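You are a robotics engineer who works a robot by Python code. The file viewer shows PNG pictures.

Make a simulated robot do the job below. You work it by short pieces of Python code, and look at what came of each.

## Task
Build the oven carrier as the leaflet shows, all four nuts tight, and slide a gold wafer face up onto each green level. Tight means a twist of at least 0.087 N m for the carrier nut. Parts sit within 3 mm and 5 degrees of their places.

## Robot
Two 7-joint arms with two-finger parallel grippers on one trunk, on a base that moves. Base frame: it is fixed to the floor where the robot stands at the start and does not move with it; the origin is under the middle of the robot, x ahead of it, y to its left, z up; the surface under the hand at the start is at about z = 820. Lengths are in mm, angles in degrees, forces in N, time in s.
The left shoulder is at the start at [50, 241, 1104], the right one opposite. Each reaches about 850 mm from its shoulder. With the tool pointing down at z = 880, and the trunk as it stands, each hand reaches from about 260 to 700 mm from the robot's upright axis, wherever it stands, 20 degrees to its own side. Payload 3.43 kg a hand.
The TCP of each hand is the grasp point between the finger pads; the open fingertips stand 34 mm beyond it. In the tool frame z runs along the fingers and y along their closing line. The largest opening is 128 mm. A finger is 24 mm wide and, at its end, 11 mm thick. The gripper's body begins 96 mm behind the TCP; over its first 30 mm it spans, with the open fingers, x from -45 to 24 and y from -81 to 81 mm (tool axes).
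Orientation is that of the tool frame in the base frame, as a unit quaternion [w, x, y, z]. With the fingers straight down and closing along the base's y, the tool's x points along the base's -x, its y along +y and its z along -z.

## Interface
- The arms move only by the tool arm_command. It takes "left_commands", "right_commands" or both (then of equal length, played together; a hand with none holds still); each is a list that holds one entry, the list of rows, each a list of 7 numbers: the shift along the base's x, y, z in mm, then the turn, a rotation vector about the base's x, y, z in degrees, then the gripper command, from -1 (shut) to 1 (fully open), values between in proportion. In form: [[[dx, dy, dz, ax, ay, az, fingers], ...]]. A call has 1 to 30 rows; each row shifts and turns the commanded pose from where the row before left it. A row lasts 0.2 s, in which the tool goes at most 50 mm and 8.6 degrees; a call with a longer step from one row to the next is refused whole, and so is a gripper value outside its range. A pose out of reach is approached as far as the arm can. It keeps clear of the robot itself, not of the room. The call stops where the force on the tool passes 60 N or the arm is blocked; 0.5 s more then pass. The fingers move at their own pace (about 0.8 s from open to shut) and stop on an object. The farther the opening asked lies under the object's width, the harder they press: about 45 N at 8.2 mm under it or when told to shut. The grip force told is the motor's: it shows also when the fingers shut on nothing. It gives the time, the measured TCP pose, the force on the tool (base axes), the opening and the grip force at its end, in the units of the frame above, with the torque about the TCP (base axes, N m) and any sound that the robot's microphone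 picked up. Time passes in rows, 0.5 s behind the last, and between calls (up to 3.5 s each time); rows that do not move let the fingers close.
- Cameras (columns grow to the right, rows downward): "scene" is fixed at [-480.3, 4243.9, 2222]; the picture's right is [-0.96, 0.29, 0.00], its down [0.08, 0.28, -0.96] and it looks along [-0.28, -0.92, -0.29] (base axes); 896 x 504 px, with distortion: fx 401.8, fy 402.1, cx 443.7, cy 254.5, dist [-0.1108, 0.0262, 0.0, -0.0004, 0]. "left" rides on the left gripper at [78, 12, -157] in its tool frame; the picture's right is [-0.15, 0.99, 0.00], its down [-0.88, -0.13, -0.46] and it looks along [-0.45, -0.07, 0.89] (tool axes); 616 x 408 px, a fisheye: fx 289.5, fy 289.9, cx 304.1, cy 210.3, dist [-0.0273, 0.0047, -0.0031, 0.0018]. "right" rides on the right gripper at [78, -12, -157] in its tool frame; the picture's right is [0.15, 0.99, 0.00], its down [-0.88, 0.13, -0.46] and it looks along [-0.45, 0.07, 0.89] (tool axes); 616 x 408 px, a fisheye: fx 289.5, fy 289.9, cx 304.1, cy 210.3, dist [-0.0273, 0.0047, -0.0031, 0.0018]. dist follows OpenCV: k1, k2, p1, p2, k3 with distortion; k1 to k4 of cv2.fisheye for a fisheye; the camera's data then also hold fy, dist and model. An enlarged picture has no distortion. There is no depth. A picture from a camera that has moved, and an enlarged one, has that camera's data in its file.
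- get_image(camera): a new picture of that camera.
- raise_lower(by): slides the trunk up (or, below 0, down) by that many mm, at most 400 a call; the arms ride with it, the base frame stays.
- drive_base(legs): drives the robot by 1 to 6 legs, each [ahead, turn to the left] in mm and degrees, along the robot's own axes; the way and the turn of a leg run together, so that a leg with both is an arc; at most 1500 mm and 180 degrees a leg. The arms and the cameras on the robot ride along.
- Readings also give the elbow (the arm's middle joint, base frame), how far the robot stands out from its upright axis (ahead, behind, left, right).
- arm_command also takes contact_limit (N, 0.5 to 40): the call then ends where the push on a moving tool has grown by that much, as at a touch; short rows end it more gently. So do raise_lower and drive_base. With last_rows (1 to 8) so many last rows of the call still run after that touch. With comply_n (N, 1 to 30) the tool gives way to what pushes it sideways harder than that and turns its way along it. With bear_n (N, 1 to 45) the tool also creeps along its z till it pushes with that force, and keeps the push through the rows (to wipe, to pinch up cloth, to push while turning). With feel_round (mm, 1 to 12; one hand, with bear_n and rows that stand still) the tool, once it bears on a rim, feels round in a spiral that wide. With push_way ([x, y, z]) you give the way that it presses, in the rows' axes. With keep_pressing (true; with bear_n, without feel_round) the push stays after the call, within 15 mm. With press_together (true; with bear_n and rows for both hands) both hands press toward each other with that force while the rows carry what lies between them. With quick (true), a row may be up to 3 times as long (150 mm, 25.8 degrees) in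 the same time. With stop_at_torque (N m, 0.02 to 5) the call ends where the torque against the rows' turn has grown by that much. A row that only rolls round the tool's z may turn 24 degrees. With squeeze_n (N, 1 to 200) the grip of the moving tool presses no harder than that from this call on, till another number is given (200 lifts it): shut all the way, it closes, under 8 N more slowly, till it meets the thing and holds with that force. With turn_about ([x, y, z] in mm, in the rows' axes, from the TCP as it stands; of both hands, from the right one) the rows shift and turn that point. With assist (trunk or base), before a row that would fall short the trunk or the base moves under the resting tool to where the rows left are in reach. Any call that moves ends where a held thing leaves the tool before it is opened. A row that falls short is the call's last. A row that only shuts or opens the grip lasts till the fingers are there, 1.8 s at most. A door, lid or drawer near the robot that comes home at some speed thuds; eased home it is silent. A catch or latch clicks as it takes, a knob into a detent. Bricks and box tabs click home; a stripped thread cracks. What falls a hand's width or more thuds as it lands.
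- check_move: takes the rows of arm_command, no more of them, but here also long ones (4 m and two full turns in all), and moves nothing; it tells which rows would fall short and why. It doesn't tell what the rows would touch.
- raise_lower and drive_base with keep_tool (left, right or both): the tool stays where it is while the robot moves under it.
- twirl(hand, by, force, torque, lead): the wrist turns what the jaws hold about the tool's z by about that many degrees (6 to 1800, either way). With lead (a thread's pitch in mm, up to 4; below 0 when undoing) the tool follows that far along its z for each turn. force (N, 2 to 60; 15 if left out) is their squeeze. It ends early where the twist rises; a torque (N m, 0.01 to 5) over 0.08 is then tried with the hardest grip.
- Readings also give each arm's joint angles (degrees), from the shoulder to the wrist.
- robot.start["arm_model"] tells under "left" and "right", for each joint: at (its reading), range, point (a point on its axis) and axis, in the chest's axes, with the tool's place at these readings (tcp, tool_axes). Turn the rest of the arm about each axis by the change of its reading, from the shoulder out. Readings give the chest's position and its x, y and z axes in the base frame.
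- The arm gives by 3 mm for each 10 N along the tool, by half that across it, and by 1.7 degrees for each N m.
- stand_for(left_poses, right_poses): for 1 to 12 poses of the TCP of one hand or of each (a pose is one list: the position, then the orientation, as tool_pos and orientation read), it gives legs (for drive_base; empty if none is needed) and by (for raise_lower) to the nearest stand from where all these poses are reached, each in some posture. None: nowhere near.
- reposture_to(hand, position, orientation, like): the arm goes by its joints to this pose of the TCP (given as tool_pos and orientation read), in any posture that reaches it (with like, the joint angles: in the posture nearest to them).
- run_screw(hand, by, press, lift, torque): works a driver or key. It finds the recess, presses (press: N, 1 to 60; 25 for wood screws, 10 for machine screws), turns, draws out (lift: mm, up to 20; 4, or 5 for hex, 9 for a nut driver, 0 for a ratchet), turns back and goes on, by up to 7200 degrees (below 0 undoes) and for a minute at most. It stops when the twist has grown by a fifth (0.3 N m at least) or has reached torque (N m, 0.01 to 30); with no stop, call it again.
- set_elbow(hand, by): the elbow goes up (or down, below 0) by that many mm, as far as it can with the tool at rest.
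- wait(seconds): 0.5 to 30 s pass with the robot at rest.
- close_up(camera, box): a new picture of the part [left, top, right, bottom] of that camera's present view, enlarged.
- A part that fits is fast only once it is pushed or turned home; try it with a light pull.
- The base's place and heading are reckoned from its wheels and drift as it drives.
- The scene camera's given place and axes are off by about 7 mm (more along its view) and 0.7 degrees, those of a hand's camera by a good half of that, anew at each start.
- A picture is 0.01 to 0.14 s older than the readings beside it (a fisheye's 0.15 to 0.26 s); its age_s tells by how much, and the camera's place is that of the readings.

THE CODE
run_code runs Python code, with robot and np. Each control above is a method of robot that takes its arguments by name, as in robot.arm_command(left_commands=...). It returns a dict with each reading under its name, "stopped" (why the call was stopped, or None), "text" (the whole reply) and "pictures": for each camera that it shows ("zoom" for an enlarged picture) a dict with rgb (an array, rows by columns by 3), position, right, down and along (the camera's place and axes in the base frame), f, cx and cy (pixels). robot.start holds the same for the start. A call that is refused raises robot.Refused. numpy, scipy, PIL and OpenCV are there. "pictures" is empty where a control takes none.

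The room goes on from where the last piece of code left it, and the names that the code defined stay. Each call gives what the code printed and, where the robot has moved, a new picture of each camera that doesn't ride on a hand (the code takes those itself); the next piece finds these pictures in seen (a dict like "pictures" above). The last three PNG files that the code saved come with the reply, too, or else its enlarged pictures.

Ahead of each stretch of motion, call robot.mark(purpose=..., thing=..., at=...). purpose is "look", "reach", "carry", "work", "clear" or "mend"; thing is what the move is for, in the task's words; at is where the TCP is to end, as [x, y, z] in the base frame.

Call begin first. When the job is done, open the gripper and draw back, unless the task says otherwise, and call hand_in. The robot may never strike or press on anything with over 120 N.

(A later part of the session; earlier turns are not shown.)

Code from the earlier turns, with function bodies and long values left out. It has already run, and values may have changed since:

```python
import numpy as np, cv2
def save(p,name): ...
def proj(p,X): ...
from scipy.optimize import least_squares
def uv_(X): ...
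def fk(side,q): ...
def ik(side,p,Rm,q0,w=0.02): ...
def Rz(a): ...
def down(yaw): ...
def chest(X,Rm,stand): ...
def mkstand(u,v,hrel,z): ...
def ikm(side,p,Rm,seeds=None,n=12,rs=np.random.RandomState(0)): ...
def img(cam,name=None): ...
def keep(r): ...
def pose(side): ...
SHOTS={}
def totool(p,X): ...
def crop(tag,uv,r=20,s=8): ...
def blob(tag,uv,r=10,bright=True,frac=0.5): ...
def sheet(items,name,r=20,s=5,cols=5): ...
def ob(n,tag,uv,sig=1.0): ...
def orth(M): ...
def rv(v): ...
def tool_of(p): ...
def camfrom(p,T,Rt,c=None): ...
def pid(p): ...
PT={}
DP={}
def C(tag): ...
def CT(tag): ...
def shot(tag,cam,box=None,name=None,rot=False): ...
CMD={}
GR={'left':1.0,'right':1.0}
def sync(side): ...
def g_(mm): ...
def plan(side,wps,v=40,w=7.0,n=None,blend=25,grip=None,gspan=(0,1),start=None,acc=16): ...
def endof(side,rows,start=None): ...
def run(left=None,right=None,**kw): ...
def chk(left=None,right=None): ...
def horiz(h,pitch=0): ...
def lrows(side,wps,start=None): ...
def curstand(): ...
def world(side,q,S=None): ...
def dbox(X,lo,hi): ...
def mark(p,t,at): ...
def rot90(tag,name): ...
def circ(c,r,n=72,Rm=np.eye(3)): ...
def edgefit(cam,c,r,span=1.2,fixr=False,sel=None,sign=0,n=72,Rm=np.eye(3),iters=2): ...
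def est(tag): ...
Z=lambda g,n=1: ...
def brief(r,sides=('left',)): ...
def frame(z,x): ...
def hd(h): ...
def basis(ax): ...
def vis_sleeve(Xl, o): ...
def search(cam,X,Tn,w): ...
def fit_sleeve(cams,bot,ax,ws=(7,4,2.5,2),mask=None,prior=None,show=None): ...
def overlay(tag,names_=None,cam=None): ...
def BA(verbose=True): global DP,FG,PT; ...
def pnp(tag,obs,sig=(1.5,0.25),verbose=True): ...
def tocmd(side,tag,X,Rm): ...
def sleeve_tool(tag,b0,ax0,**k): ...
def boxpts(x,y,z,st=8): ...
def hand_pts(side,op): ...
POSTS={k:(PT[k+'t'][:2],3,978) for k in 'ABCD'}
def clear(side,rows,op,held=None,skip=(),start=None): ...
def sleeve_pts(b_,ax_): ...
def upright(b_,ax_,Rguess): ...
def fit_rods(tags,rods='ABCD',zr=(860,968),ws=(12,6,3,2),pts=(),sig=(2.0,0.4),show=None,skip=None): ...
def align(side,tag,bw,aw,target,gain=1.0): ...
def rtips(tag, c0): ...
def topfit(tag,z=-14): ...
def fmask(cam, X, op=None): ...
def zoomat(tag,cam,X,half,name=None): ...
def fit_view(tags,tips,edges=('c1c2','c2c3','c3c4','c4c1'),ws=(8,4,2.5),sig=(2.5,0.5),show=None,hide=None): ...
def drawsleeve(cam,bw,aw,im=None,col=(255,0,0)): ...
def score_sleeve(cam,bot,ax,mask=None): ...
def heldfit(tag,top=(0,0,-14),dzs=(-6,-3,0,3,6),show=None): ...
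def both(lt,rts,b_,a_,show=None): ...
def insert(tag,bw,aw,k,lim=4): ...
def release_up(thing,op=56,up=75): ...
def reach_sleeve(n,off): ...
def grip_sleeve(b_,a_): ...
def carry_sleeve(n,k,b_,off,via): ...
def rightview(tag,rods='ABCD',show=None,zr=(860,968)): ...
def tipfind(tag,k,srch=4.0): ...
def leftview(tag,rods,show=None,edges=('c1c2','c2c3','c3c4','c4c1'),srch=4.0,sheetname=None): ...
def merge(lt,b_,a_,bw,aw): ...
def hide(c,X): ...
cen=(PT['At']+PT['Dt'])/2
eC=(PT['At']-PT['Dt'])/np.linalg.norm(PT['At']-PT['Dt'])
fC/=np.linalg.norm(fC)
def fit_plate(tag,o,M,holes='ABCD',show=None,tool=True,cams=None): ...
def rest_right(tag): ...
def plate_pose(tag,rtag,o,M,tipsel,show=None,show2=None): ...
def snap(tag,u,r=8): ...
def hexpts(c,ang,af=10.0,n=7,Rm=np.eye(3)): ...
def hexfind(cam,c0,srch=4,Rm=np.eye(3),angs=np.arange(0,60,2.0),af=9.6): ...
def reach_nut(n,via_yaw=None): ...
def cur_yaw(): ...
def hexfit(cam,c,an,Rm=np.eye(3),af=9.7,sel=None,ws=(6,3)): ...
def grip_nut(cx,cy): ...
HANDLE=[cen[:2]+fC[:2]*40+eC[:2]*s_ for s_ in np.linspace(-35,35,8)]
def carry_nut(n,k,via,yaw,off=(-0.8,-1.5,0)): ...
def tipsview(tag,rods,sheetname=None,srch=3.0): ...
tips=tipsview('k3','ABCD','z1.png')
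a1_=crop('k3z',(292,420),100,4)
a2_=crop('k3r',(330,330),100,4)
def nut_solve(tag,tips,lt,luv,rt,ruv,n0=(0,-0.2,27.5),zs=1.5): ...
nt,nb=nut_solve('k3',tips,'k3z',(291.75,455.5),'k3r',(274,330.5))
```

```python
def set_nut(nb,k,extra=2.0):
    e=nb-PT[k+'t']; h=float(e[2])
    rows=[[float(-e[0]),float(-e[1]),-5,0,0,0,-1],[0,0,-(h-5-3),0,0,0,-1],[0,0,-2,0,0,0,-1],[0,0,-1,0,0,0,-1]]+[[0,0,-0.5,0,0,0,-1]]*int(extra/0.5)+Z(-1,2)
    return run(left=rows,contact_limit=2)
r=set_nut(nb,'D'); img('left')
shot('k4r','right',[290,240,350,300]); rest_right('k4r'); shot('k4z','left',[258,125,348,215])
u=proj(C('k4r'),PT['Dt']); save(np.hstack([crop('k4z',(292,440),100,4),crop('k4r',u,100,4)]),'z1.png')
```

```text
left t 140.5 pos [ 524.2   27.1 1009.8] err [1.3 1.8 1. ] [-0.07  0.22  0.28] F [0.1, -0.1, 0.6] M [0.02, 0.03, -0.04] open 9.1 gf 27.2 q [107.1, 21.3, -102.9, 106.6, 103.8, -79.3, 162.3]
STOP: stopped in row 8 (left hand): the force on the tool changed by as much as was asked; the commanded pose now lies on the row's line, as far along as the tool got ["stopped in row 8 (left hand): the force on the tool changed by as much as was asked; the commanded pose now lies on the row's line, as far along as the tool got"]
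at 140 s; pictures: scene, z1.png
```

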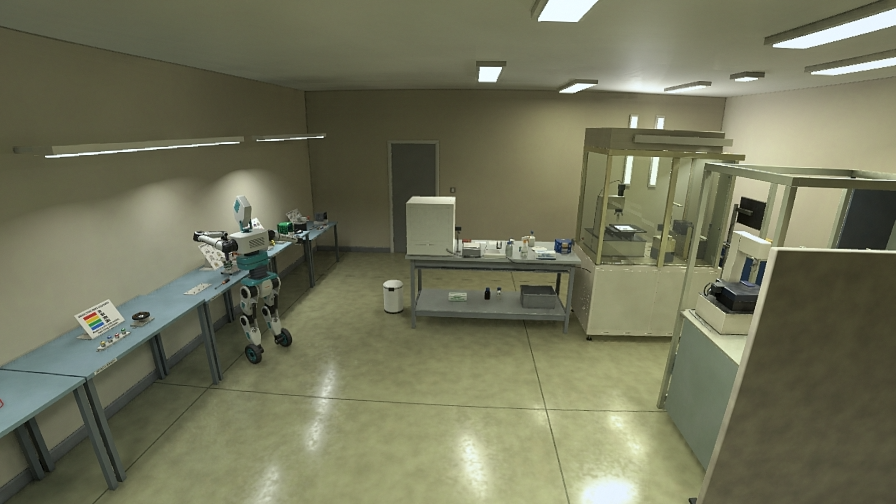

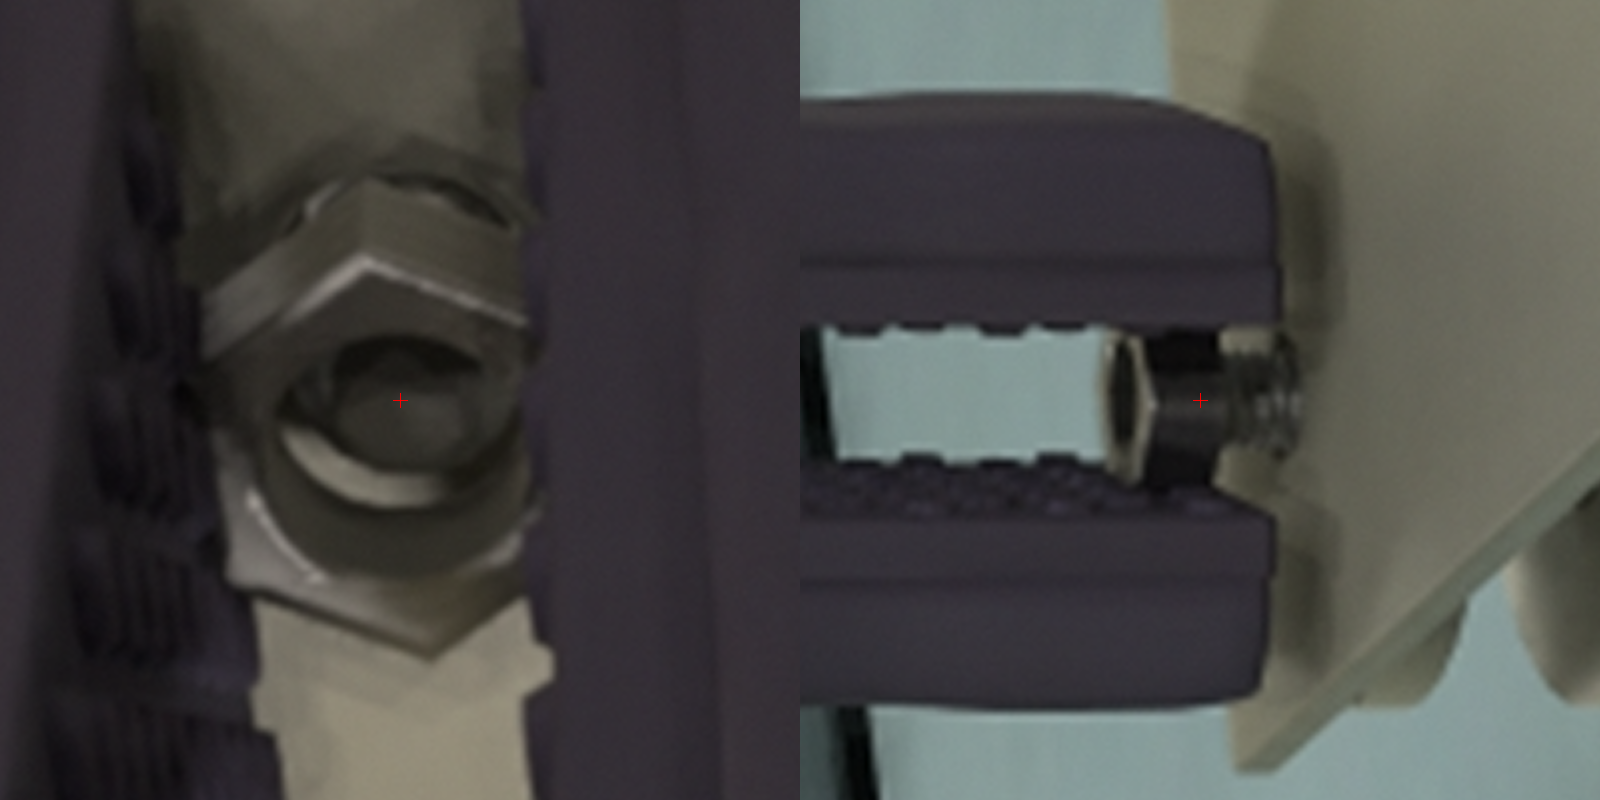

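```python
def start_nut(nt,deg=280,push=3):
    p0,R0=CMD['left']; mark('work','nut (start on its thread)',p0-[0,0,0.8])
    steps=[8,16]+[22]*int((deg-24-24)//22); steps+=[deg-sum(steps)-24,16,8]; steps=[s_ for s_ in steps if s_>0.5]
    rows=[[0,0,0,0,0,float(-s_),-1] for s_ in steps]+Z(-1,2)
    ta=[float(x) for x in R0@np.array([nt[0],nt[1],0])]
    try: r=run(left=rows,bear_n=push,turn_about=ta)
    except robot.Refused as e:
        print('refused',e); r=run(left=rows,bear_n=push)
    sync('left'); return r
r=start_nut(nt); print(r['text']); img('left')
shot('k5r','right',[290,240,350,300]); rest_right('k5r'); shot('k5z','left',[258,125,348,215])
u=proj(C('k5r'),PT['Dt']); save(np.hstack([crop('k5z',(292,440),100,4),crop('k5r',u,100,4)]),'z1.png')
```

```text
left t 144.2 pos [ 523.6   27.4 1009. ] err [-0.7  0.9 -1.1] [ 0.19  0.01 -0.42] F [-0.11, -0.01, 2.74] M [0.04, 0.08, 0.0] open 9.1 gf 26.8 q [91.3, 22.2, -85.8, 106.6, 92.6, -94.2, -115.9]
clock: 144.2
left_tool_pos: [523.6, 27.4, 1009.0]
left_orientation: [0.0, 0.843, -0.538, 0.0]
left_ft_force: [-0.8, -1.0, 2.5]
left_mean force: [-0.11, -0.01, 2.74]
left_moment: [0.04, 0.08, 0.0]
left_opening: 9.1
left_grip_force: 26.8
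left_joint angles: [91.3, 22.2, -85.8, 106.6, 92.6, -94.2, -115.9]
left_elbow: [695.0, 269.4, 1221.8]
right_tool_pos: [284.8, -245.2, 1089.3]
right_orientation: [-0.462, 0.552, -0.533, 0.446]
right_ft_force: [0.2, 0.4, 0.4]
right_mean force: [-0.06, -0.24, 0.1]
right_moment: [-0.02, 0.03, -0.02]
right_opening: 128.0
right_grip_force: 0.1
right_joint angles: [-46.0, 60.3, 44.9, 122.1, -43.7, 40.7, 22.6]
right_elbow: [-183.4, -65.8, 1102.9]
left joints allow a turn about the tool's z of: [50.0, -290.0]
trunk travel left (down, up): [-385.0, 16.0]
robot x, y, heading: [211.1, 271.3, -44.9]
stands out: [485.0, 280.0, 394.0, 580.0]
chest position: [212.3, 270.0, 1212.8]
chest axes: [[0.7103, -0.7039, 0.0002], [0.7039, 0.7103, 0.0001], [-0.0002, 0.0001, 1.0]]
at 144 s; pictures: scene, z1.png
```

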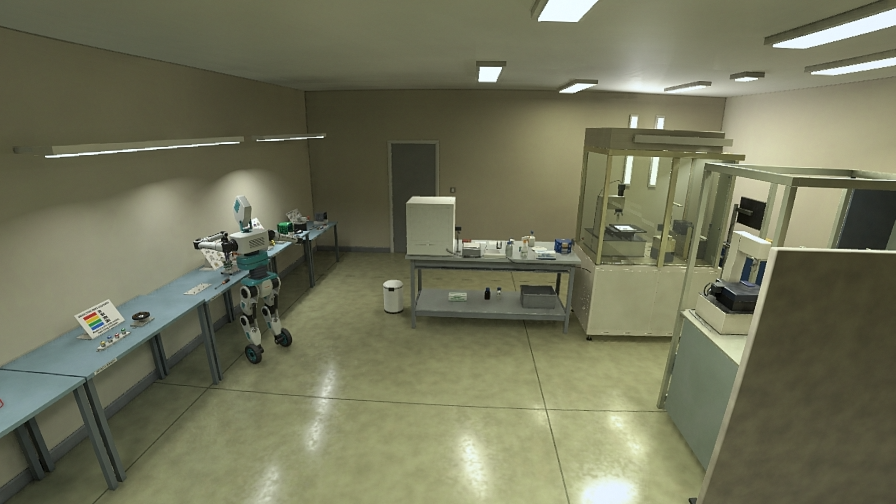

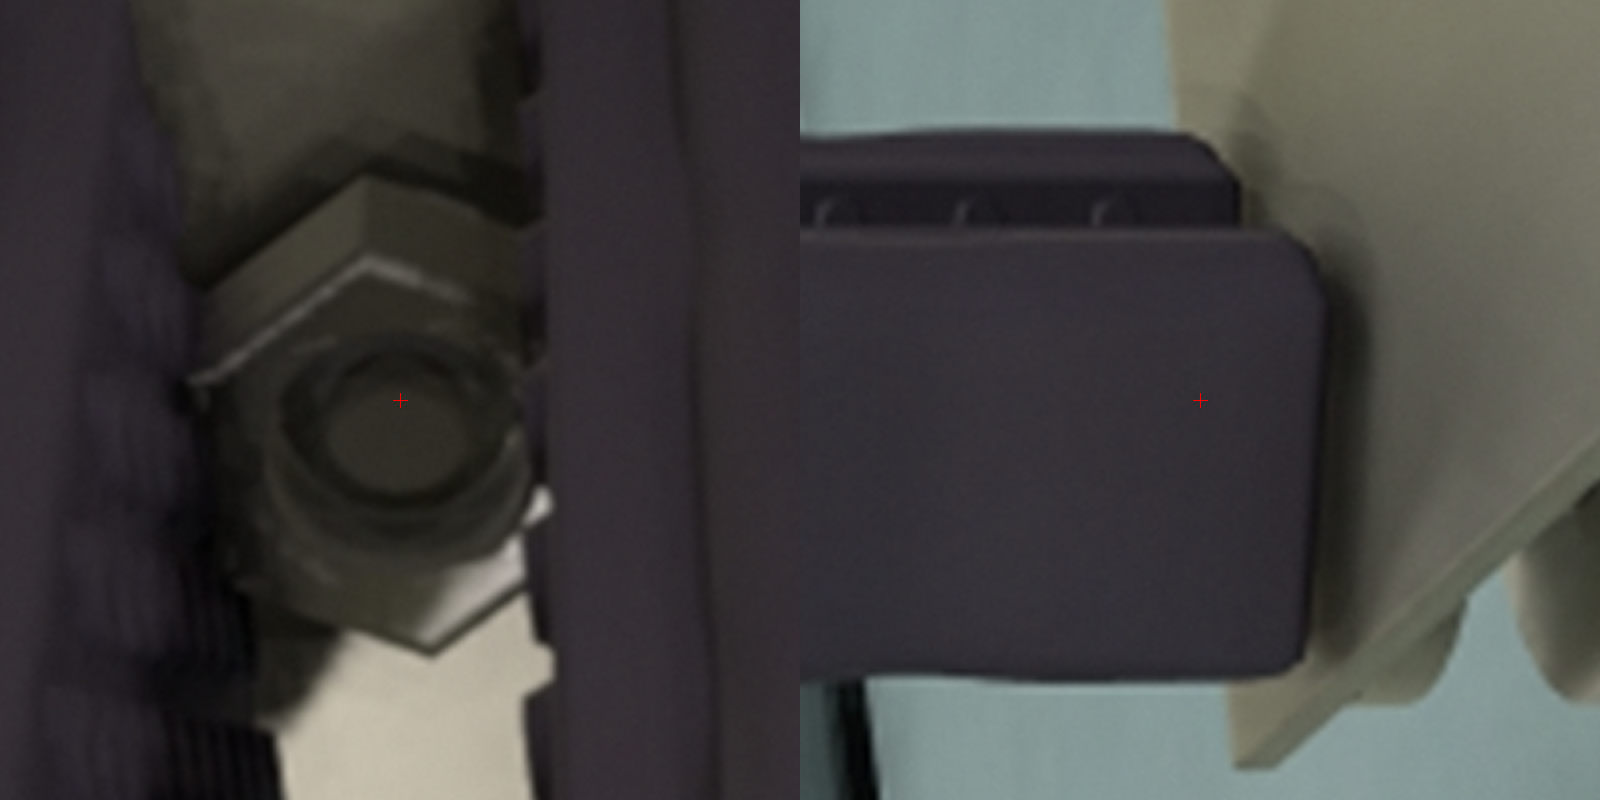

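```python
def windback(nt,deg=240,up=2.6):
    p0,R0=CMD['left']; d=R0@np.array([nt[0],nt[1],0])+[0,0,up]; g=g_(19)
    rows=[[0,0,0,0,0,0,g]]*2+[[*map(float,d),0,0,0,g]]+[[0,0,0,0,0,float(s_),g] for s_ in ([12]+[24]*int((deg-24)//24)+[deg-12-24*int((deg-24)//24)] if deg else [])]+Z(g,1)
    return run(left=rows,squeeze_n=200)
mark('work','nut 1 (run down and tighten)',CMD['left'][0]-[0,0,2])
r=windback(nt); img('left')
shot('k6r','right',[290,240,350,300]); rest_right('k6r'); shot('k6z','left',[258,125,348,215])
u=proj(C('k6r'),PT['Dt']); save(np.hstack([crop('k6z',(292,440),100,4),crop('k6r',u,100,4)]),'z1.png')
```

```text
left t 147.8 pos [ 523.7   26.7 1010.6] err [ 0.1 -0.2 -0.9] [ 0.08 -0.13  0.4 ] F [0.4, 1.0, 0.7] M [0.0, -0.03, -0.02] open 19.1 gf 0.0 q [96.2, 22.2, -89.9, 106.4, 96.1, -90.9, 124.2]
at 148 s; pictures: scene, z1.png
```

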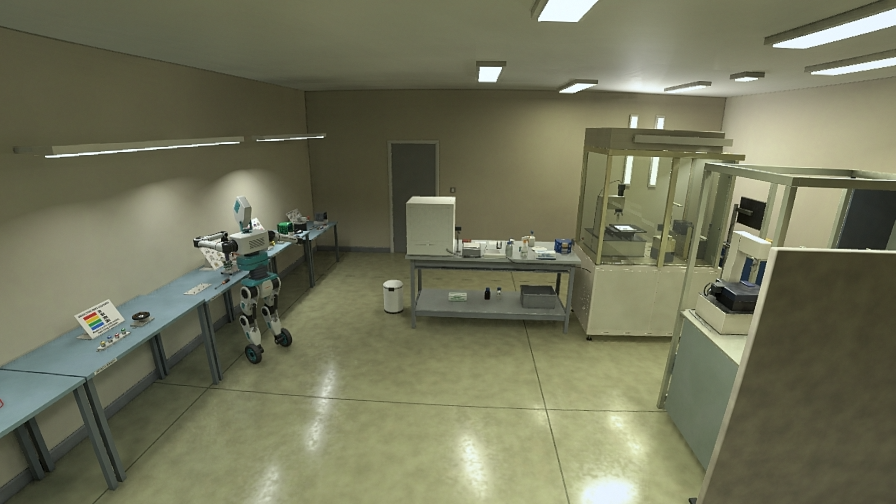

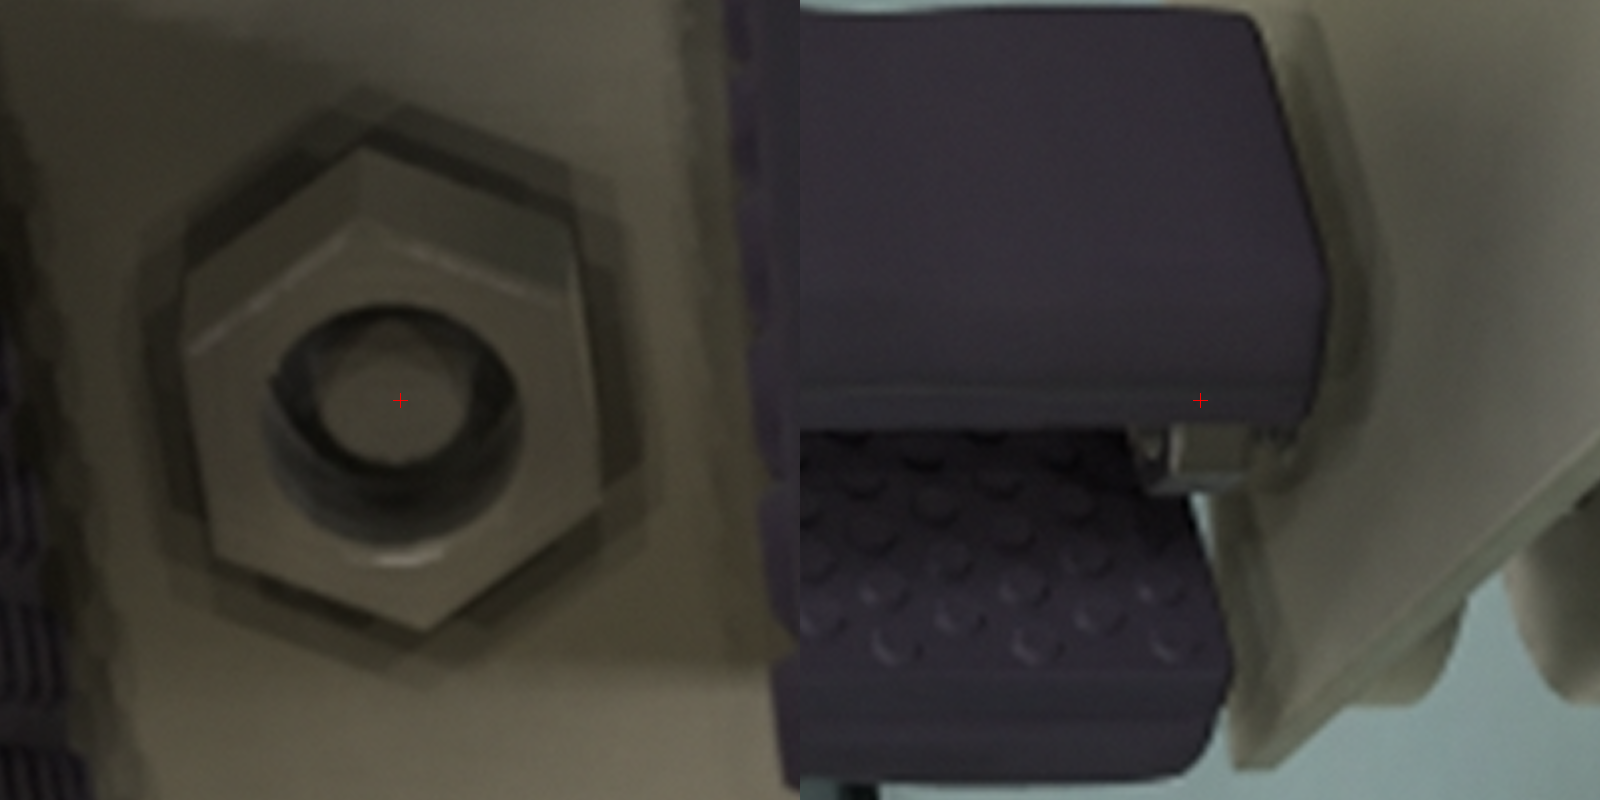

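```python
r=robot.twirl(hand='left',by=1800,force=15,torque=0.15,lead=1.0); print(r['text']); keep(r); sync('left'); GR['left']=g_(r['left_opening'])
shot('k7r','right',[290,240,350,300]); rest_right('k7r'); shot('k7z','left',[258,125,348,215])
u=proj(C('k7r'),PT['Dt']); save(np.hstack([crop('k7z',(292,440),100,4),crop('k7r',u,100,4)]),'z1.png')
```

```text
clock: 222.2
left_tool_pos: [522.1, 27.0, 1008.1]
left_orientation: [-0.004, 0.956, 0.294, 0.003]
left_ft_force: [0.2, -0.1, 1.2]
left_mean force: [-0.06, 0.1, -0.11]
left_moment: [-0.01, -0.03, -0.02]
left_opening: 17.2
left_grip_force: 0.0
left_joint angles: [73.1, 17.2, -64.8, 106.2, 79.2, -113.7, -17.8]
left_elbow: [679.0, 256.6, 1129.5]
right_tool_pos: [284.9, -245.3, 1089.2]
right_orientation: [-0.462, 0.552, -0.533, 0.446]
right_ft_force: [-0.1, -0.4, 0.8]
right_mean force: [-0.24, 0.0, -0.21]
right_moment: [0.01, 0.02, 0.02]
right_opening: 128.0
right_grip_force: 0.0
right_joint angles: [-46.4, 60.6, 46.0, 122.4, -43.6, 40.7, 23.5]
right_elbow: [-182.7, -64.9, 1102.1]
trunk travel left (down, up): [-380.0, 21.0]
robot x, y, heading: [211.1, 271.3, -44.9]
stands out: [461.0, 280.0, 378.0, 581.0]
chest position: [212.5, 272.8, 1207.8]
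chest axes: [[0.7103, -0.7039, 0.0], [0.7039, 0.7103, 0.0], [0.0, 0.0, 1.0]]
fingers rolled: 1214.0
strokes: 9
stopped: the twist at the wrist rose to the torque asked for
at 222 s; pictures: scene, z1.png
```

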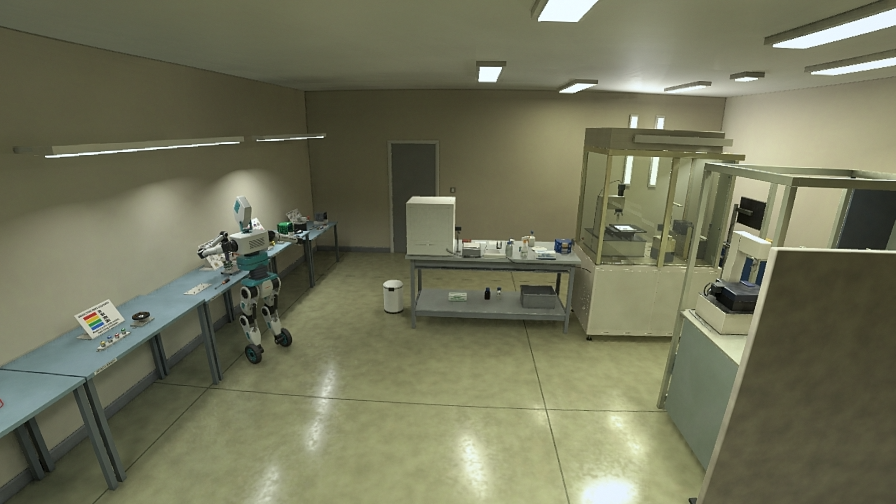

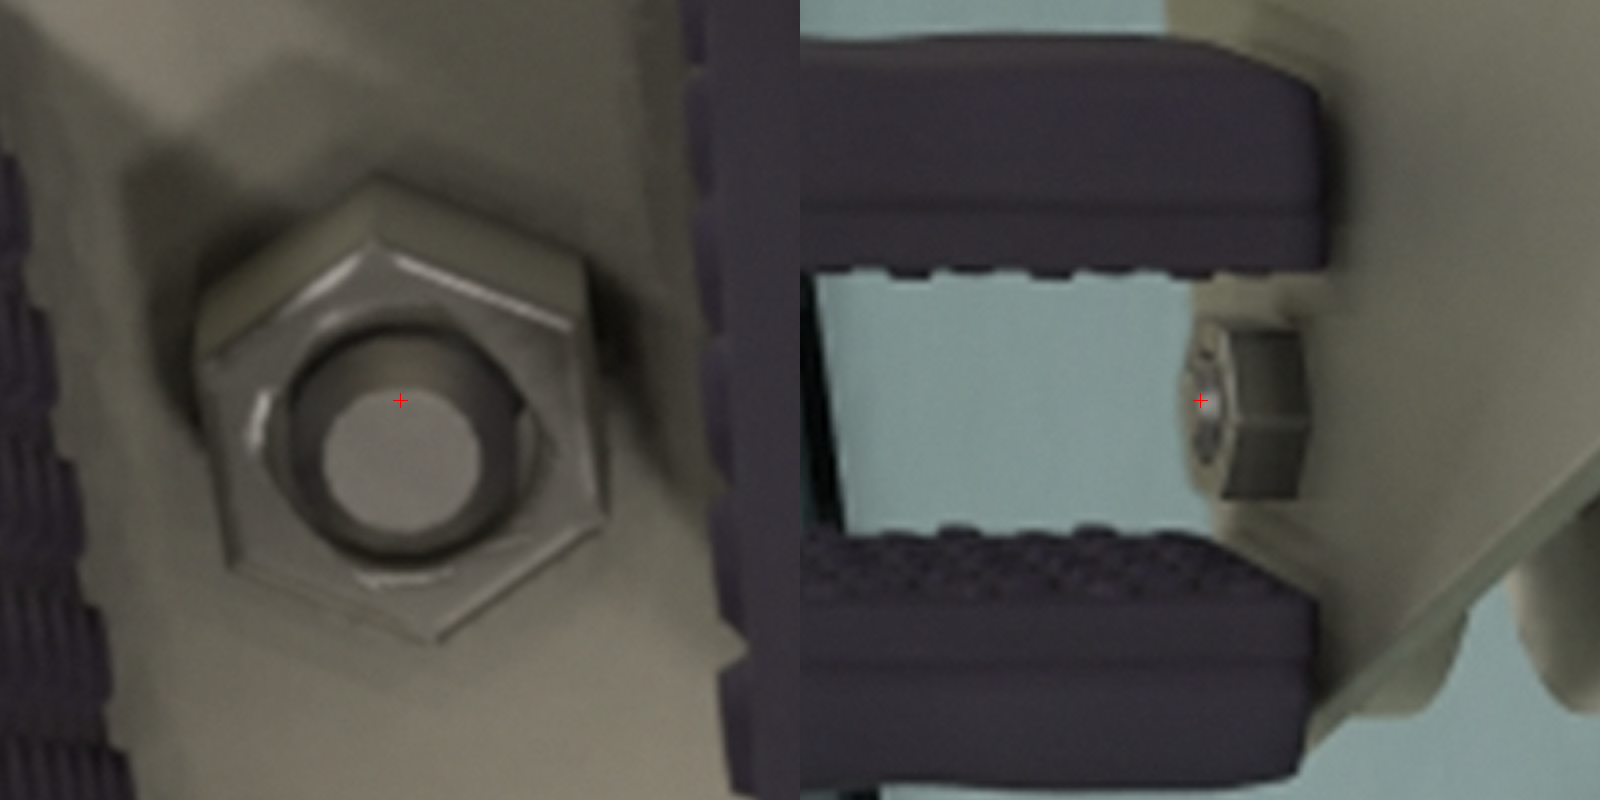

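```python
def leave_nut(thing,up=52):
    p0,R0=CMD['left']; mark('clear',thing,p0+[0,0,up]); g=GR['left']
    return run(left=plan('left',[(p0+[0,0,up],None)],v=25,acc=12,grip=g_(24),gspan=(0.2,1)),squeeze_n=200)
r=leave_nut('nut 1'); print(cur_yaw())
NOFF=np.array([-0.9,0.3,0.8])
r=reach_nut('n2')
def pinfind(tag,z=30.0,show=None):
    shot(tag,'left',[258,135,348,225]); ct=CT(tag); s=12; g=np.arange(-7*s,7*s+1)/s; XX,YY=np.meshgrid(g,g,indexing='ij'); uv=proj(ct,np.stack([XX,YY,0*XX+z],-1)).astype(np.float32)
    im=cv2.remap(ct['rgb'].astype(np.float32).mean(2),uv[...,0],uv[...,1],cv2.INTER_LINEAR)
    gk=np.arange(-3*s,3*s+1)/s; rr=np.hypot(*np.meshgrid(gk,gk)); inn=(rr<1.6)*1.0; out=((rr>1.95)&(rr<2.6))*1.0
    m=cv2.filter2D(im,-1,inn/inn.sum()-out/out.sum()); m[np.hypot(XX,YY)>4.5]=-1e9; i,j=np.unravel_index(m.argmax(),m.shape)
    c,r1,e,n=edgefit(ct,[g[i],g[j],z],1.78,0.5,sign=-1); print('pin',c.round(2),round(r1,3),round(e,3))
    if show: save(crop(tag,proj(ct,c),150,2),show)
    return c
c=pinfind('k8z',show='z1.png')
```

```text
left t 223.8 pos [ 522.8   26.4 1059.3] err [ 0.5 -0.5 -0. ] [-0.03 -0.11  0.05] F [-0.2, -0.7, -0.5] M [0.03, -0.03, 0.03] open 27.0 gf 0.1 q [85.7, 18.6, -69.4, 104.5, 90.9, -110.1, -15.8]
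-145.86714076426298
{('hand', 'table'): (15, 26), ('hand', 'h0'): (31, 0), ('hand', 'h1'): (39, 0)}
every row is in reach 27
left t 229.7 pos [693.8 359.9 868.1] err [ 1.7 -0.3 -0.9] [ 0.04 -0.11  0.39] F [-0.38, 0.16, -0.2] M [-0.01, 0.0, 0.01] open 24.1 gf 0.1 q [70.8, 95.5, -94.8, 129.3, 75.7, -70.6, 120.9]
pin [ 0.37  0.76 30.  ] 1.781 0.015
at 230 s; pictures: scene, z1.png
```

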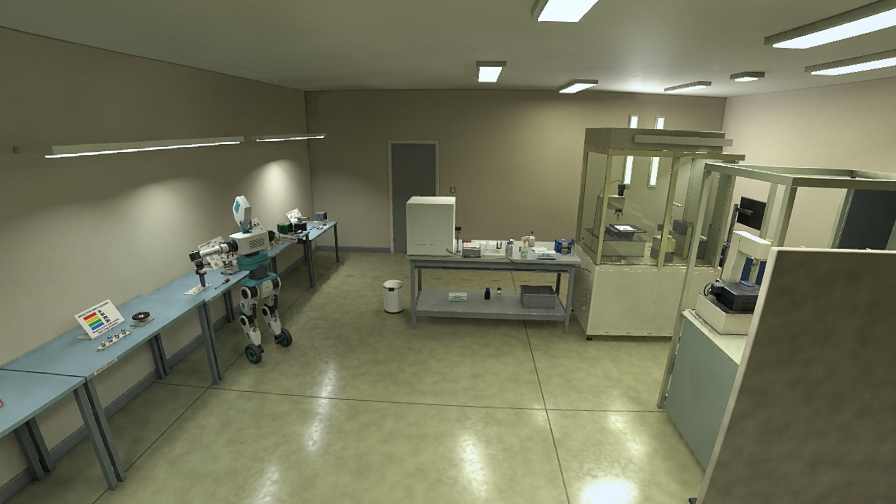

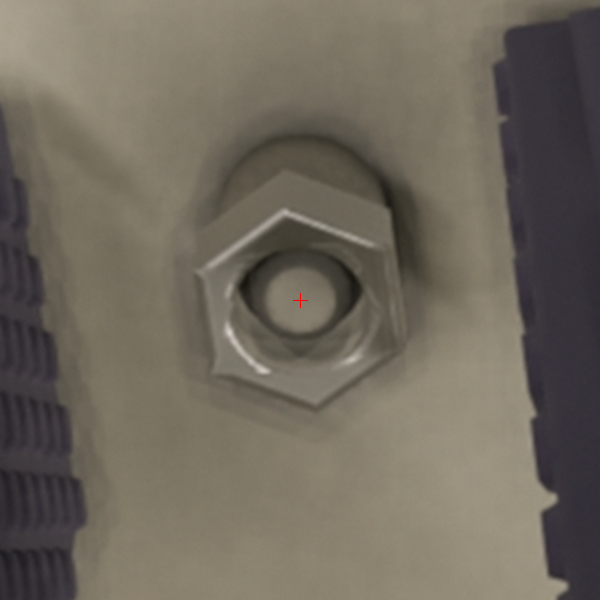

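```python
r=grip_nut(c[0]+0.5,c[1]+0.05)
r=carry_nut('n2','B',[(610,60,1066),(545,-100,1064)],30,off=(-1.0,0.3,0))
def nutviews(tag,k):
    shot(tag,'left'); shot(tag+'z','left',[258,125,348,215]); rest=SHOTS['k3r']
    u=proj(C('r2'),PT[k+'t']+[0,0,12]); x0,y0=int(u[0]-35),int(u[1]-35); shot(tag+'r','right',[x0,y0,x0+70,y0+70]); rest_right(tag+'r')
    ur=proj(C(tag+'r'),PT[k+'t']+[0,0,12]); ur=np.round(ur); print('crop centres',(292,420),ur,'tip predicted at',((proj(C(tag+'r'),PT[k+'t'])-ur)*4+[1200,400]).round(0))
    save(np.hstack([crop(tag+'z',(292,420),100,4),crop(tag+'r',ur,100,4)]),'z2.png'); return ur
ur=nutviews('k9','B'); tips=tipsview('k9','ABC','z1.png'); save(SHOTS['k9'],'l.png')
```

```text
left t 231.4 pos [692.5 361.5 869.1] err [1.8 1.1 0.1] [ 0.04 -0.11  0.39] F [-0.2, -0.13, 0.04] M [0.01, -0.03, 0.0] open 9.3 gf 30.4 q [70.7, 95.6, -94.8, 129.6, 75.6, -70.5, 121.0]
{('hand', 'table'): (16, 0), ('hand', 'B'): (19, 19), ('hand', 'h0'): (17, 15), ('hand', 'h1'): (18, 16), ('hand', 'h2'): (19, 16), ('hand', 'h3'): (20, 16), ('hand', 'h4'): (19, 17), ('hand', 'h5'): (18, 17), ('hand', 'h6'): (18, 17), ('hand', 'h7'): (19, 18)}
every row is in reach 20
left t 235.9 pos [ 532.1 -123.3 1031.3] err [ 1.5  1.  -0.1] [-0.19 -0.17  0.38] F [-0.06, -0.21, -0.15] M [0.01, -0.02, 0.01] open 9.3 gf 30.2 q [95.2, -3.1, -85.6, 61.2, 92.3, -96.1, 139.7]
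crop centres (292, 420) [308. 311.] tip predicted at [1422.  412.]
A 23.6 0.08; B 19.1 0.1; C 23.5 0.09;
at 236 s; pictures: scene, z2.png, z1.png, l.png
```

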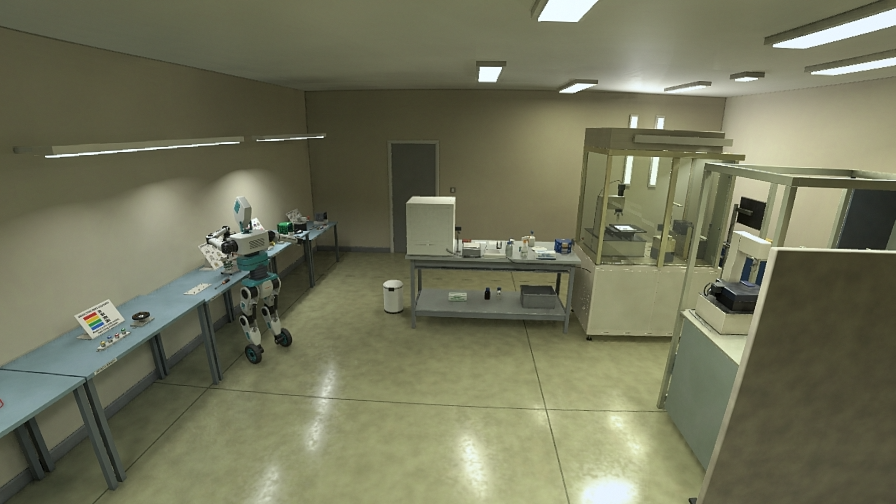

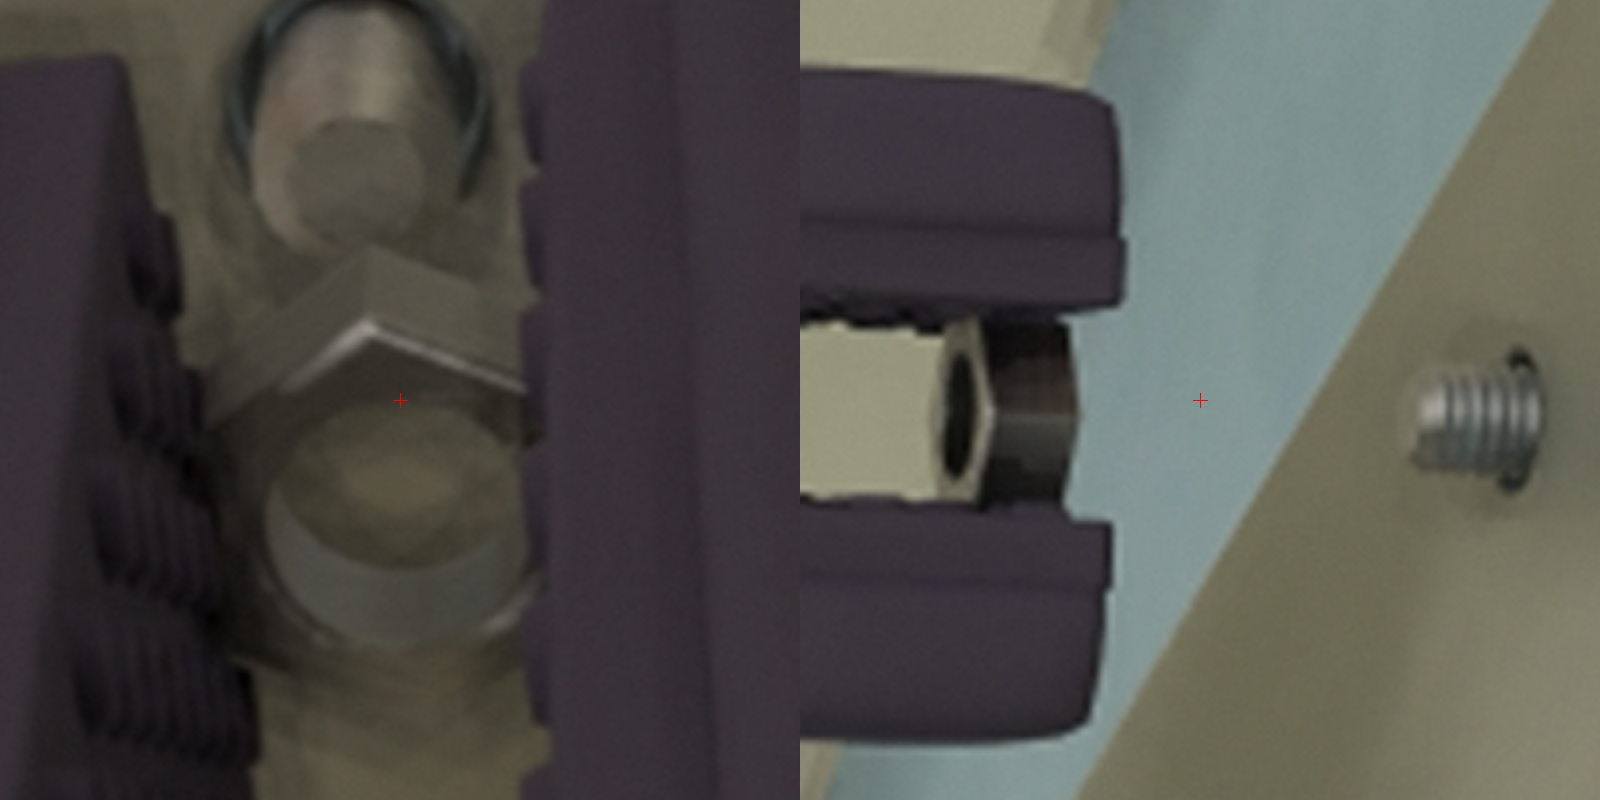

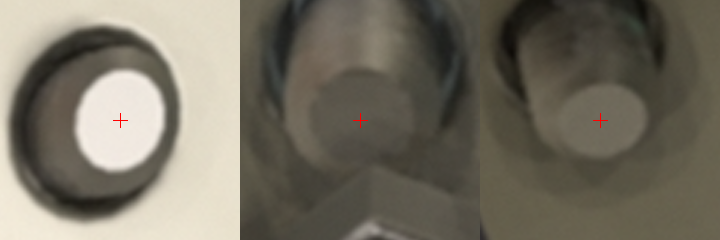

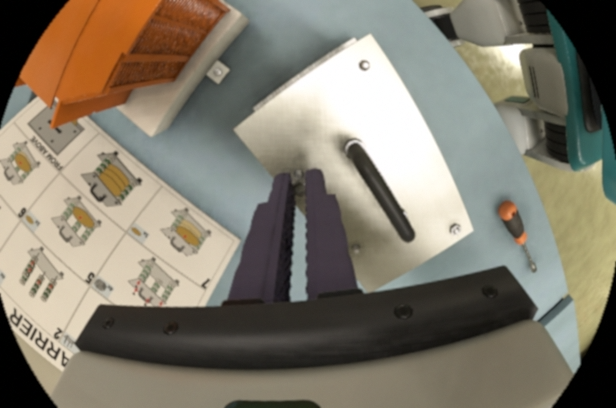

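```python
def luv(x,y): return (292+(x-400)/4,420+(y-400)/4)
def ruv(x,y,ur): return (ur[0]+(x-1200)/4,ur[1]+(y-400)/4)
shot('leaf4','left',[15,85,105,175],'z3.png')
nt,nb=nut_solve('k9',tips,'k9z',luv(398,522),'k9r',ruv(961,409,ur)); print('bottom - tip',nb-PT['Bt'])
assert np.hypot(*(nb-PT['Bt'])[:2])<2.5
r=set_nut(nb,'B'); img('left')
def nutcheck(tag,k,name='z1.png'):
    u=proj(C('r2'),PT[k+'t']); x0,y0=int(u[0]-30),int(u[1]-30); shot(tag+'r','right',[x0,y0,x0+60,y0+60]); rest_right(tag+'r'); shot(tag+'z','left',[258,125,348,215])
    u=proj(C(tag+'r'),PT[k+'t']); save(np.hstack([crop(tag+'z',(292,440),100,4),crop(tag+'r',u,100,4)]),name)
nutcheck('k10','B')
```

```text
dp [-1.03  0.51 -0.77  0.53  0.14 -0.13] res [ 0.   0.   0.5 -0.1 -0.   0.1 -0.5  0.  -0.1  1.6] nut in tool [ 0.4  -0.14 28.37] tool axis [ 0.001  0.007 -1.   ]
bottom - tip [-0.846  1.128 19.742]
left t 238.2 pos [ 531.4 -125.  1010.1] err [-0.1  0.5  0.4] [-0.11 -0.03  0.38] F [-2.4, 1.2, 0.9] M [0.05, 0.06, -0.01] open 9.3 gf 29.8 q [94.1, -3.1, -87.8, 61.2, 92.6, -93.6, 139.5]
STOP: stopped in row 8 (left hand): the force on the tool changed by as much as was asked; the commanded pose now lies on the row's line, as far along as the tool got ["stopped in row 8 (left hand): the force on the tool changed by as much as was asked; the commanded pose now lies on the row's line, as far along as the tool got"]
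at 238 s; pictures: scene, z3.png, z1.png
```

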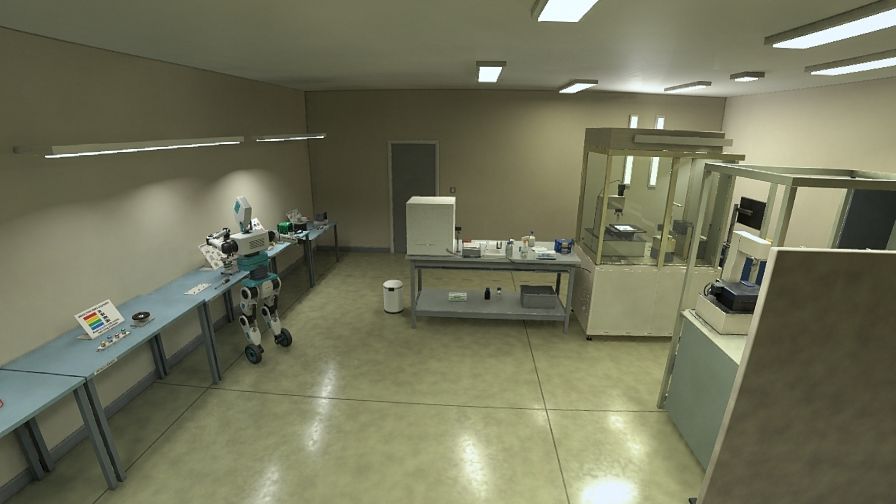

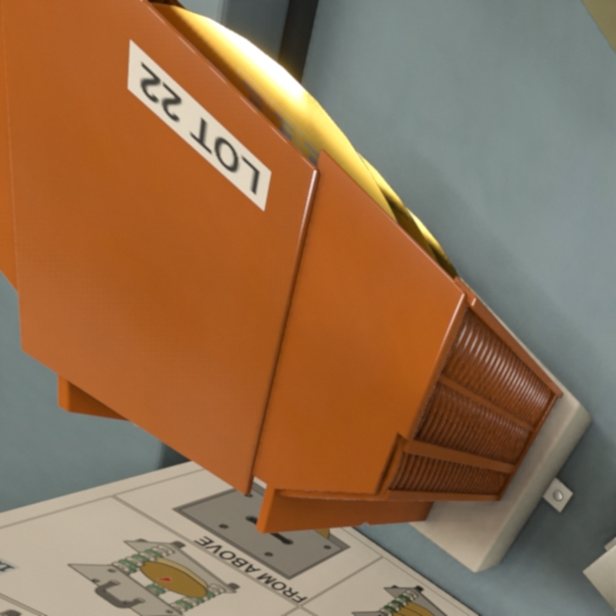

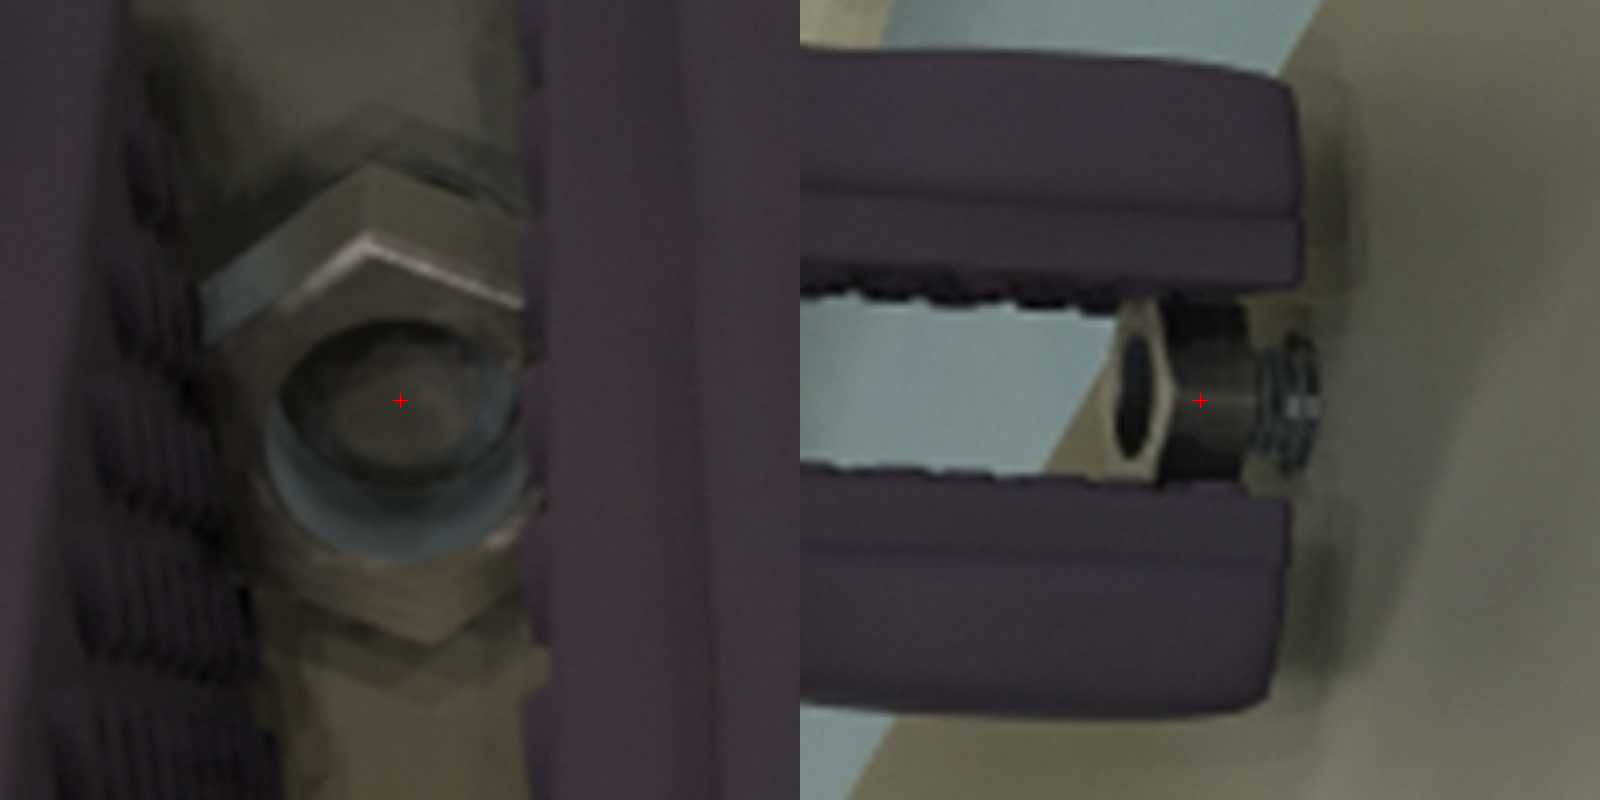

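```python
def start_nut(nt,deg=280,push=3,shift=(0,0)):
    p0,R0=CMD['left']; mark('work','nut (start on its thread)',p0-[0,0,1.5])
    steps=[8,16]+[22]*int((deg-24-24)//22); steps+=[deg-sum(steps)-24,16,8]; steps=[s_ for s_ in steps if s_>0.5]
    rows=[[0,0,0,0,0,float(-s_),-1] for s_ in steps]+Z(-1,2); rows[0][0],rows[0][1]=map(float,shift)
    r=run(left=rows,bear_n=push,turn_about=[float(x) for x in R0@np.array([nt[0],nt[1],0])]); sync('left'); return r
r=start_nut(nt,shift=(-0.33,0.25)); img('left'); nutcheck('k11','B')
```

```text
left t 241.9 pos [ 531.8 -125.5 1010.1] err [ 0.4 -0.9 -0.3] [ 0.12  0.11 -0.66] F [-0.1, 0.45, 3.5] M [0.05, -0.03, 0.03] open 9.3 gf 30.3 q [89.7, -3.7, -80.5, 60.8, 85.1, -98.2, -141.4]
at 242 s; pictures: scene, z1.png
```

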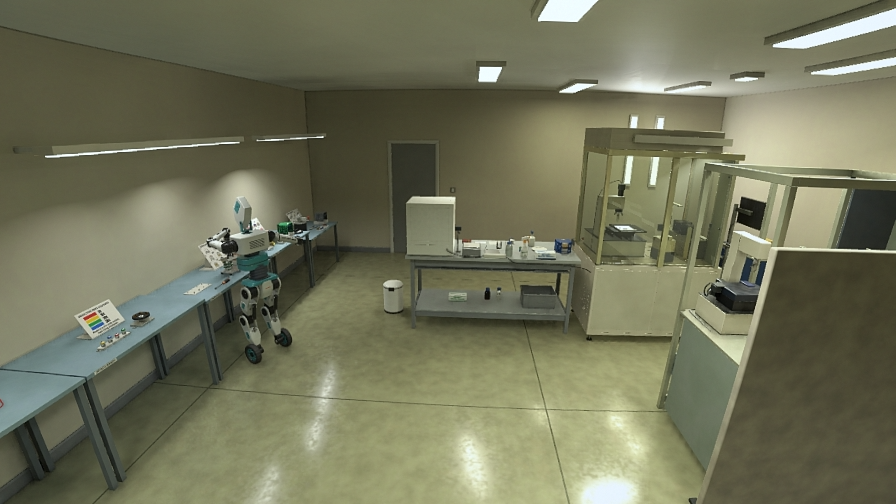

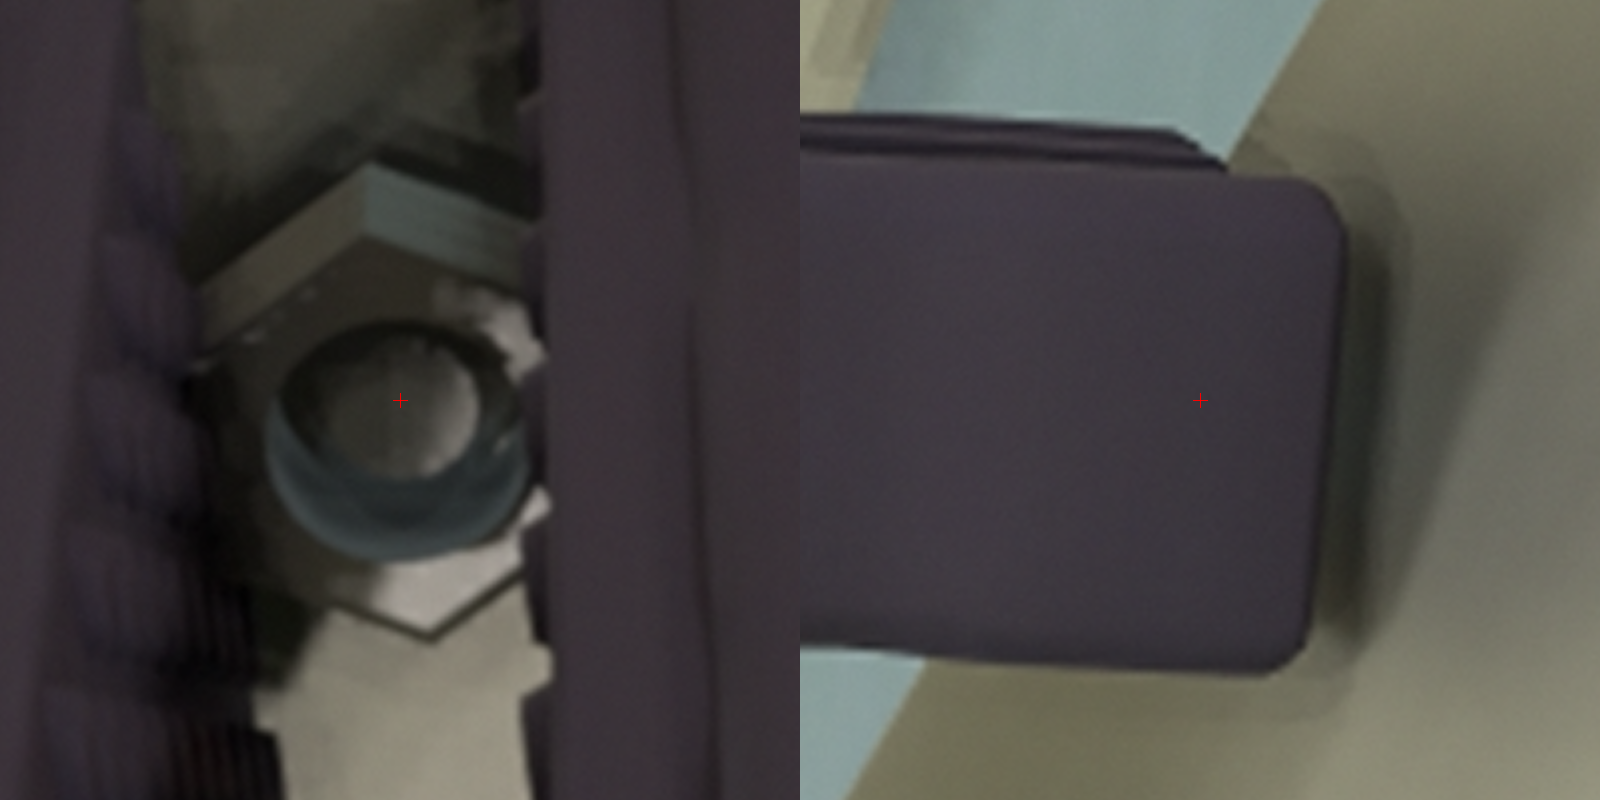

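```python
def finish_nut(nt,k,name,tag):
    mark('work',name+' (run down and tighten)',CMD['left'][0]-[0,0,2])
    r=windback(nt,up=34-(nt[2]+5)+1.0); img('left'); nutcheck(tag+'a',k,'z1.png')
    r=robot.twirl(hand='left',by=1800,force=15,torque=0.15,lead=1.0); brief(r); sync('left'); GR['left']=g_(r['left_opening'])
    nutcheck(tag+'b',k,'z2.png'); return r
r=finish_nut(nt,'B','nut 2','k12')
```

```text
left t 245.9 pos [ 532.2 -125.1 1011.1] err [-0.  -0.1 -0.6] [-0.09 -0.02  0.61] F [-0.4, -0.4, -0.7] M [0.0, -0.03, -0.01] open 19.4 gf 0.2 q [85.2, -4.8, -72.0, 61.0, 76.5, -103.5, 98.5]
left t 312.4 pos [ 531.8 -124.7 1006.9] err [-0.4  0.3 -4.8] [ -0.3   -0.08 167.18] F [0.06, 0.3, 0.27] M [0.01, 0.0, -0.04] open 17.2 gf 0.1 q [77.3, -8.6, -57.9, 61.0, 60.5, -112.0, -98.3]
STOP: None ['fingers rolled: 1092.0', 'strokes: 8']
at 312 s; pictures: scene, z1.png, z2.png
```

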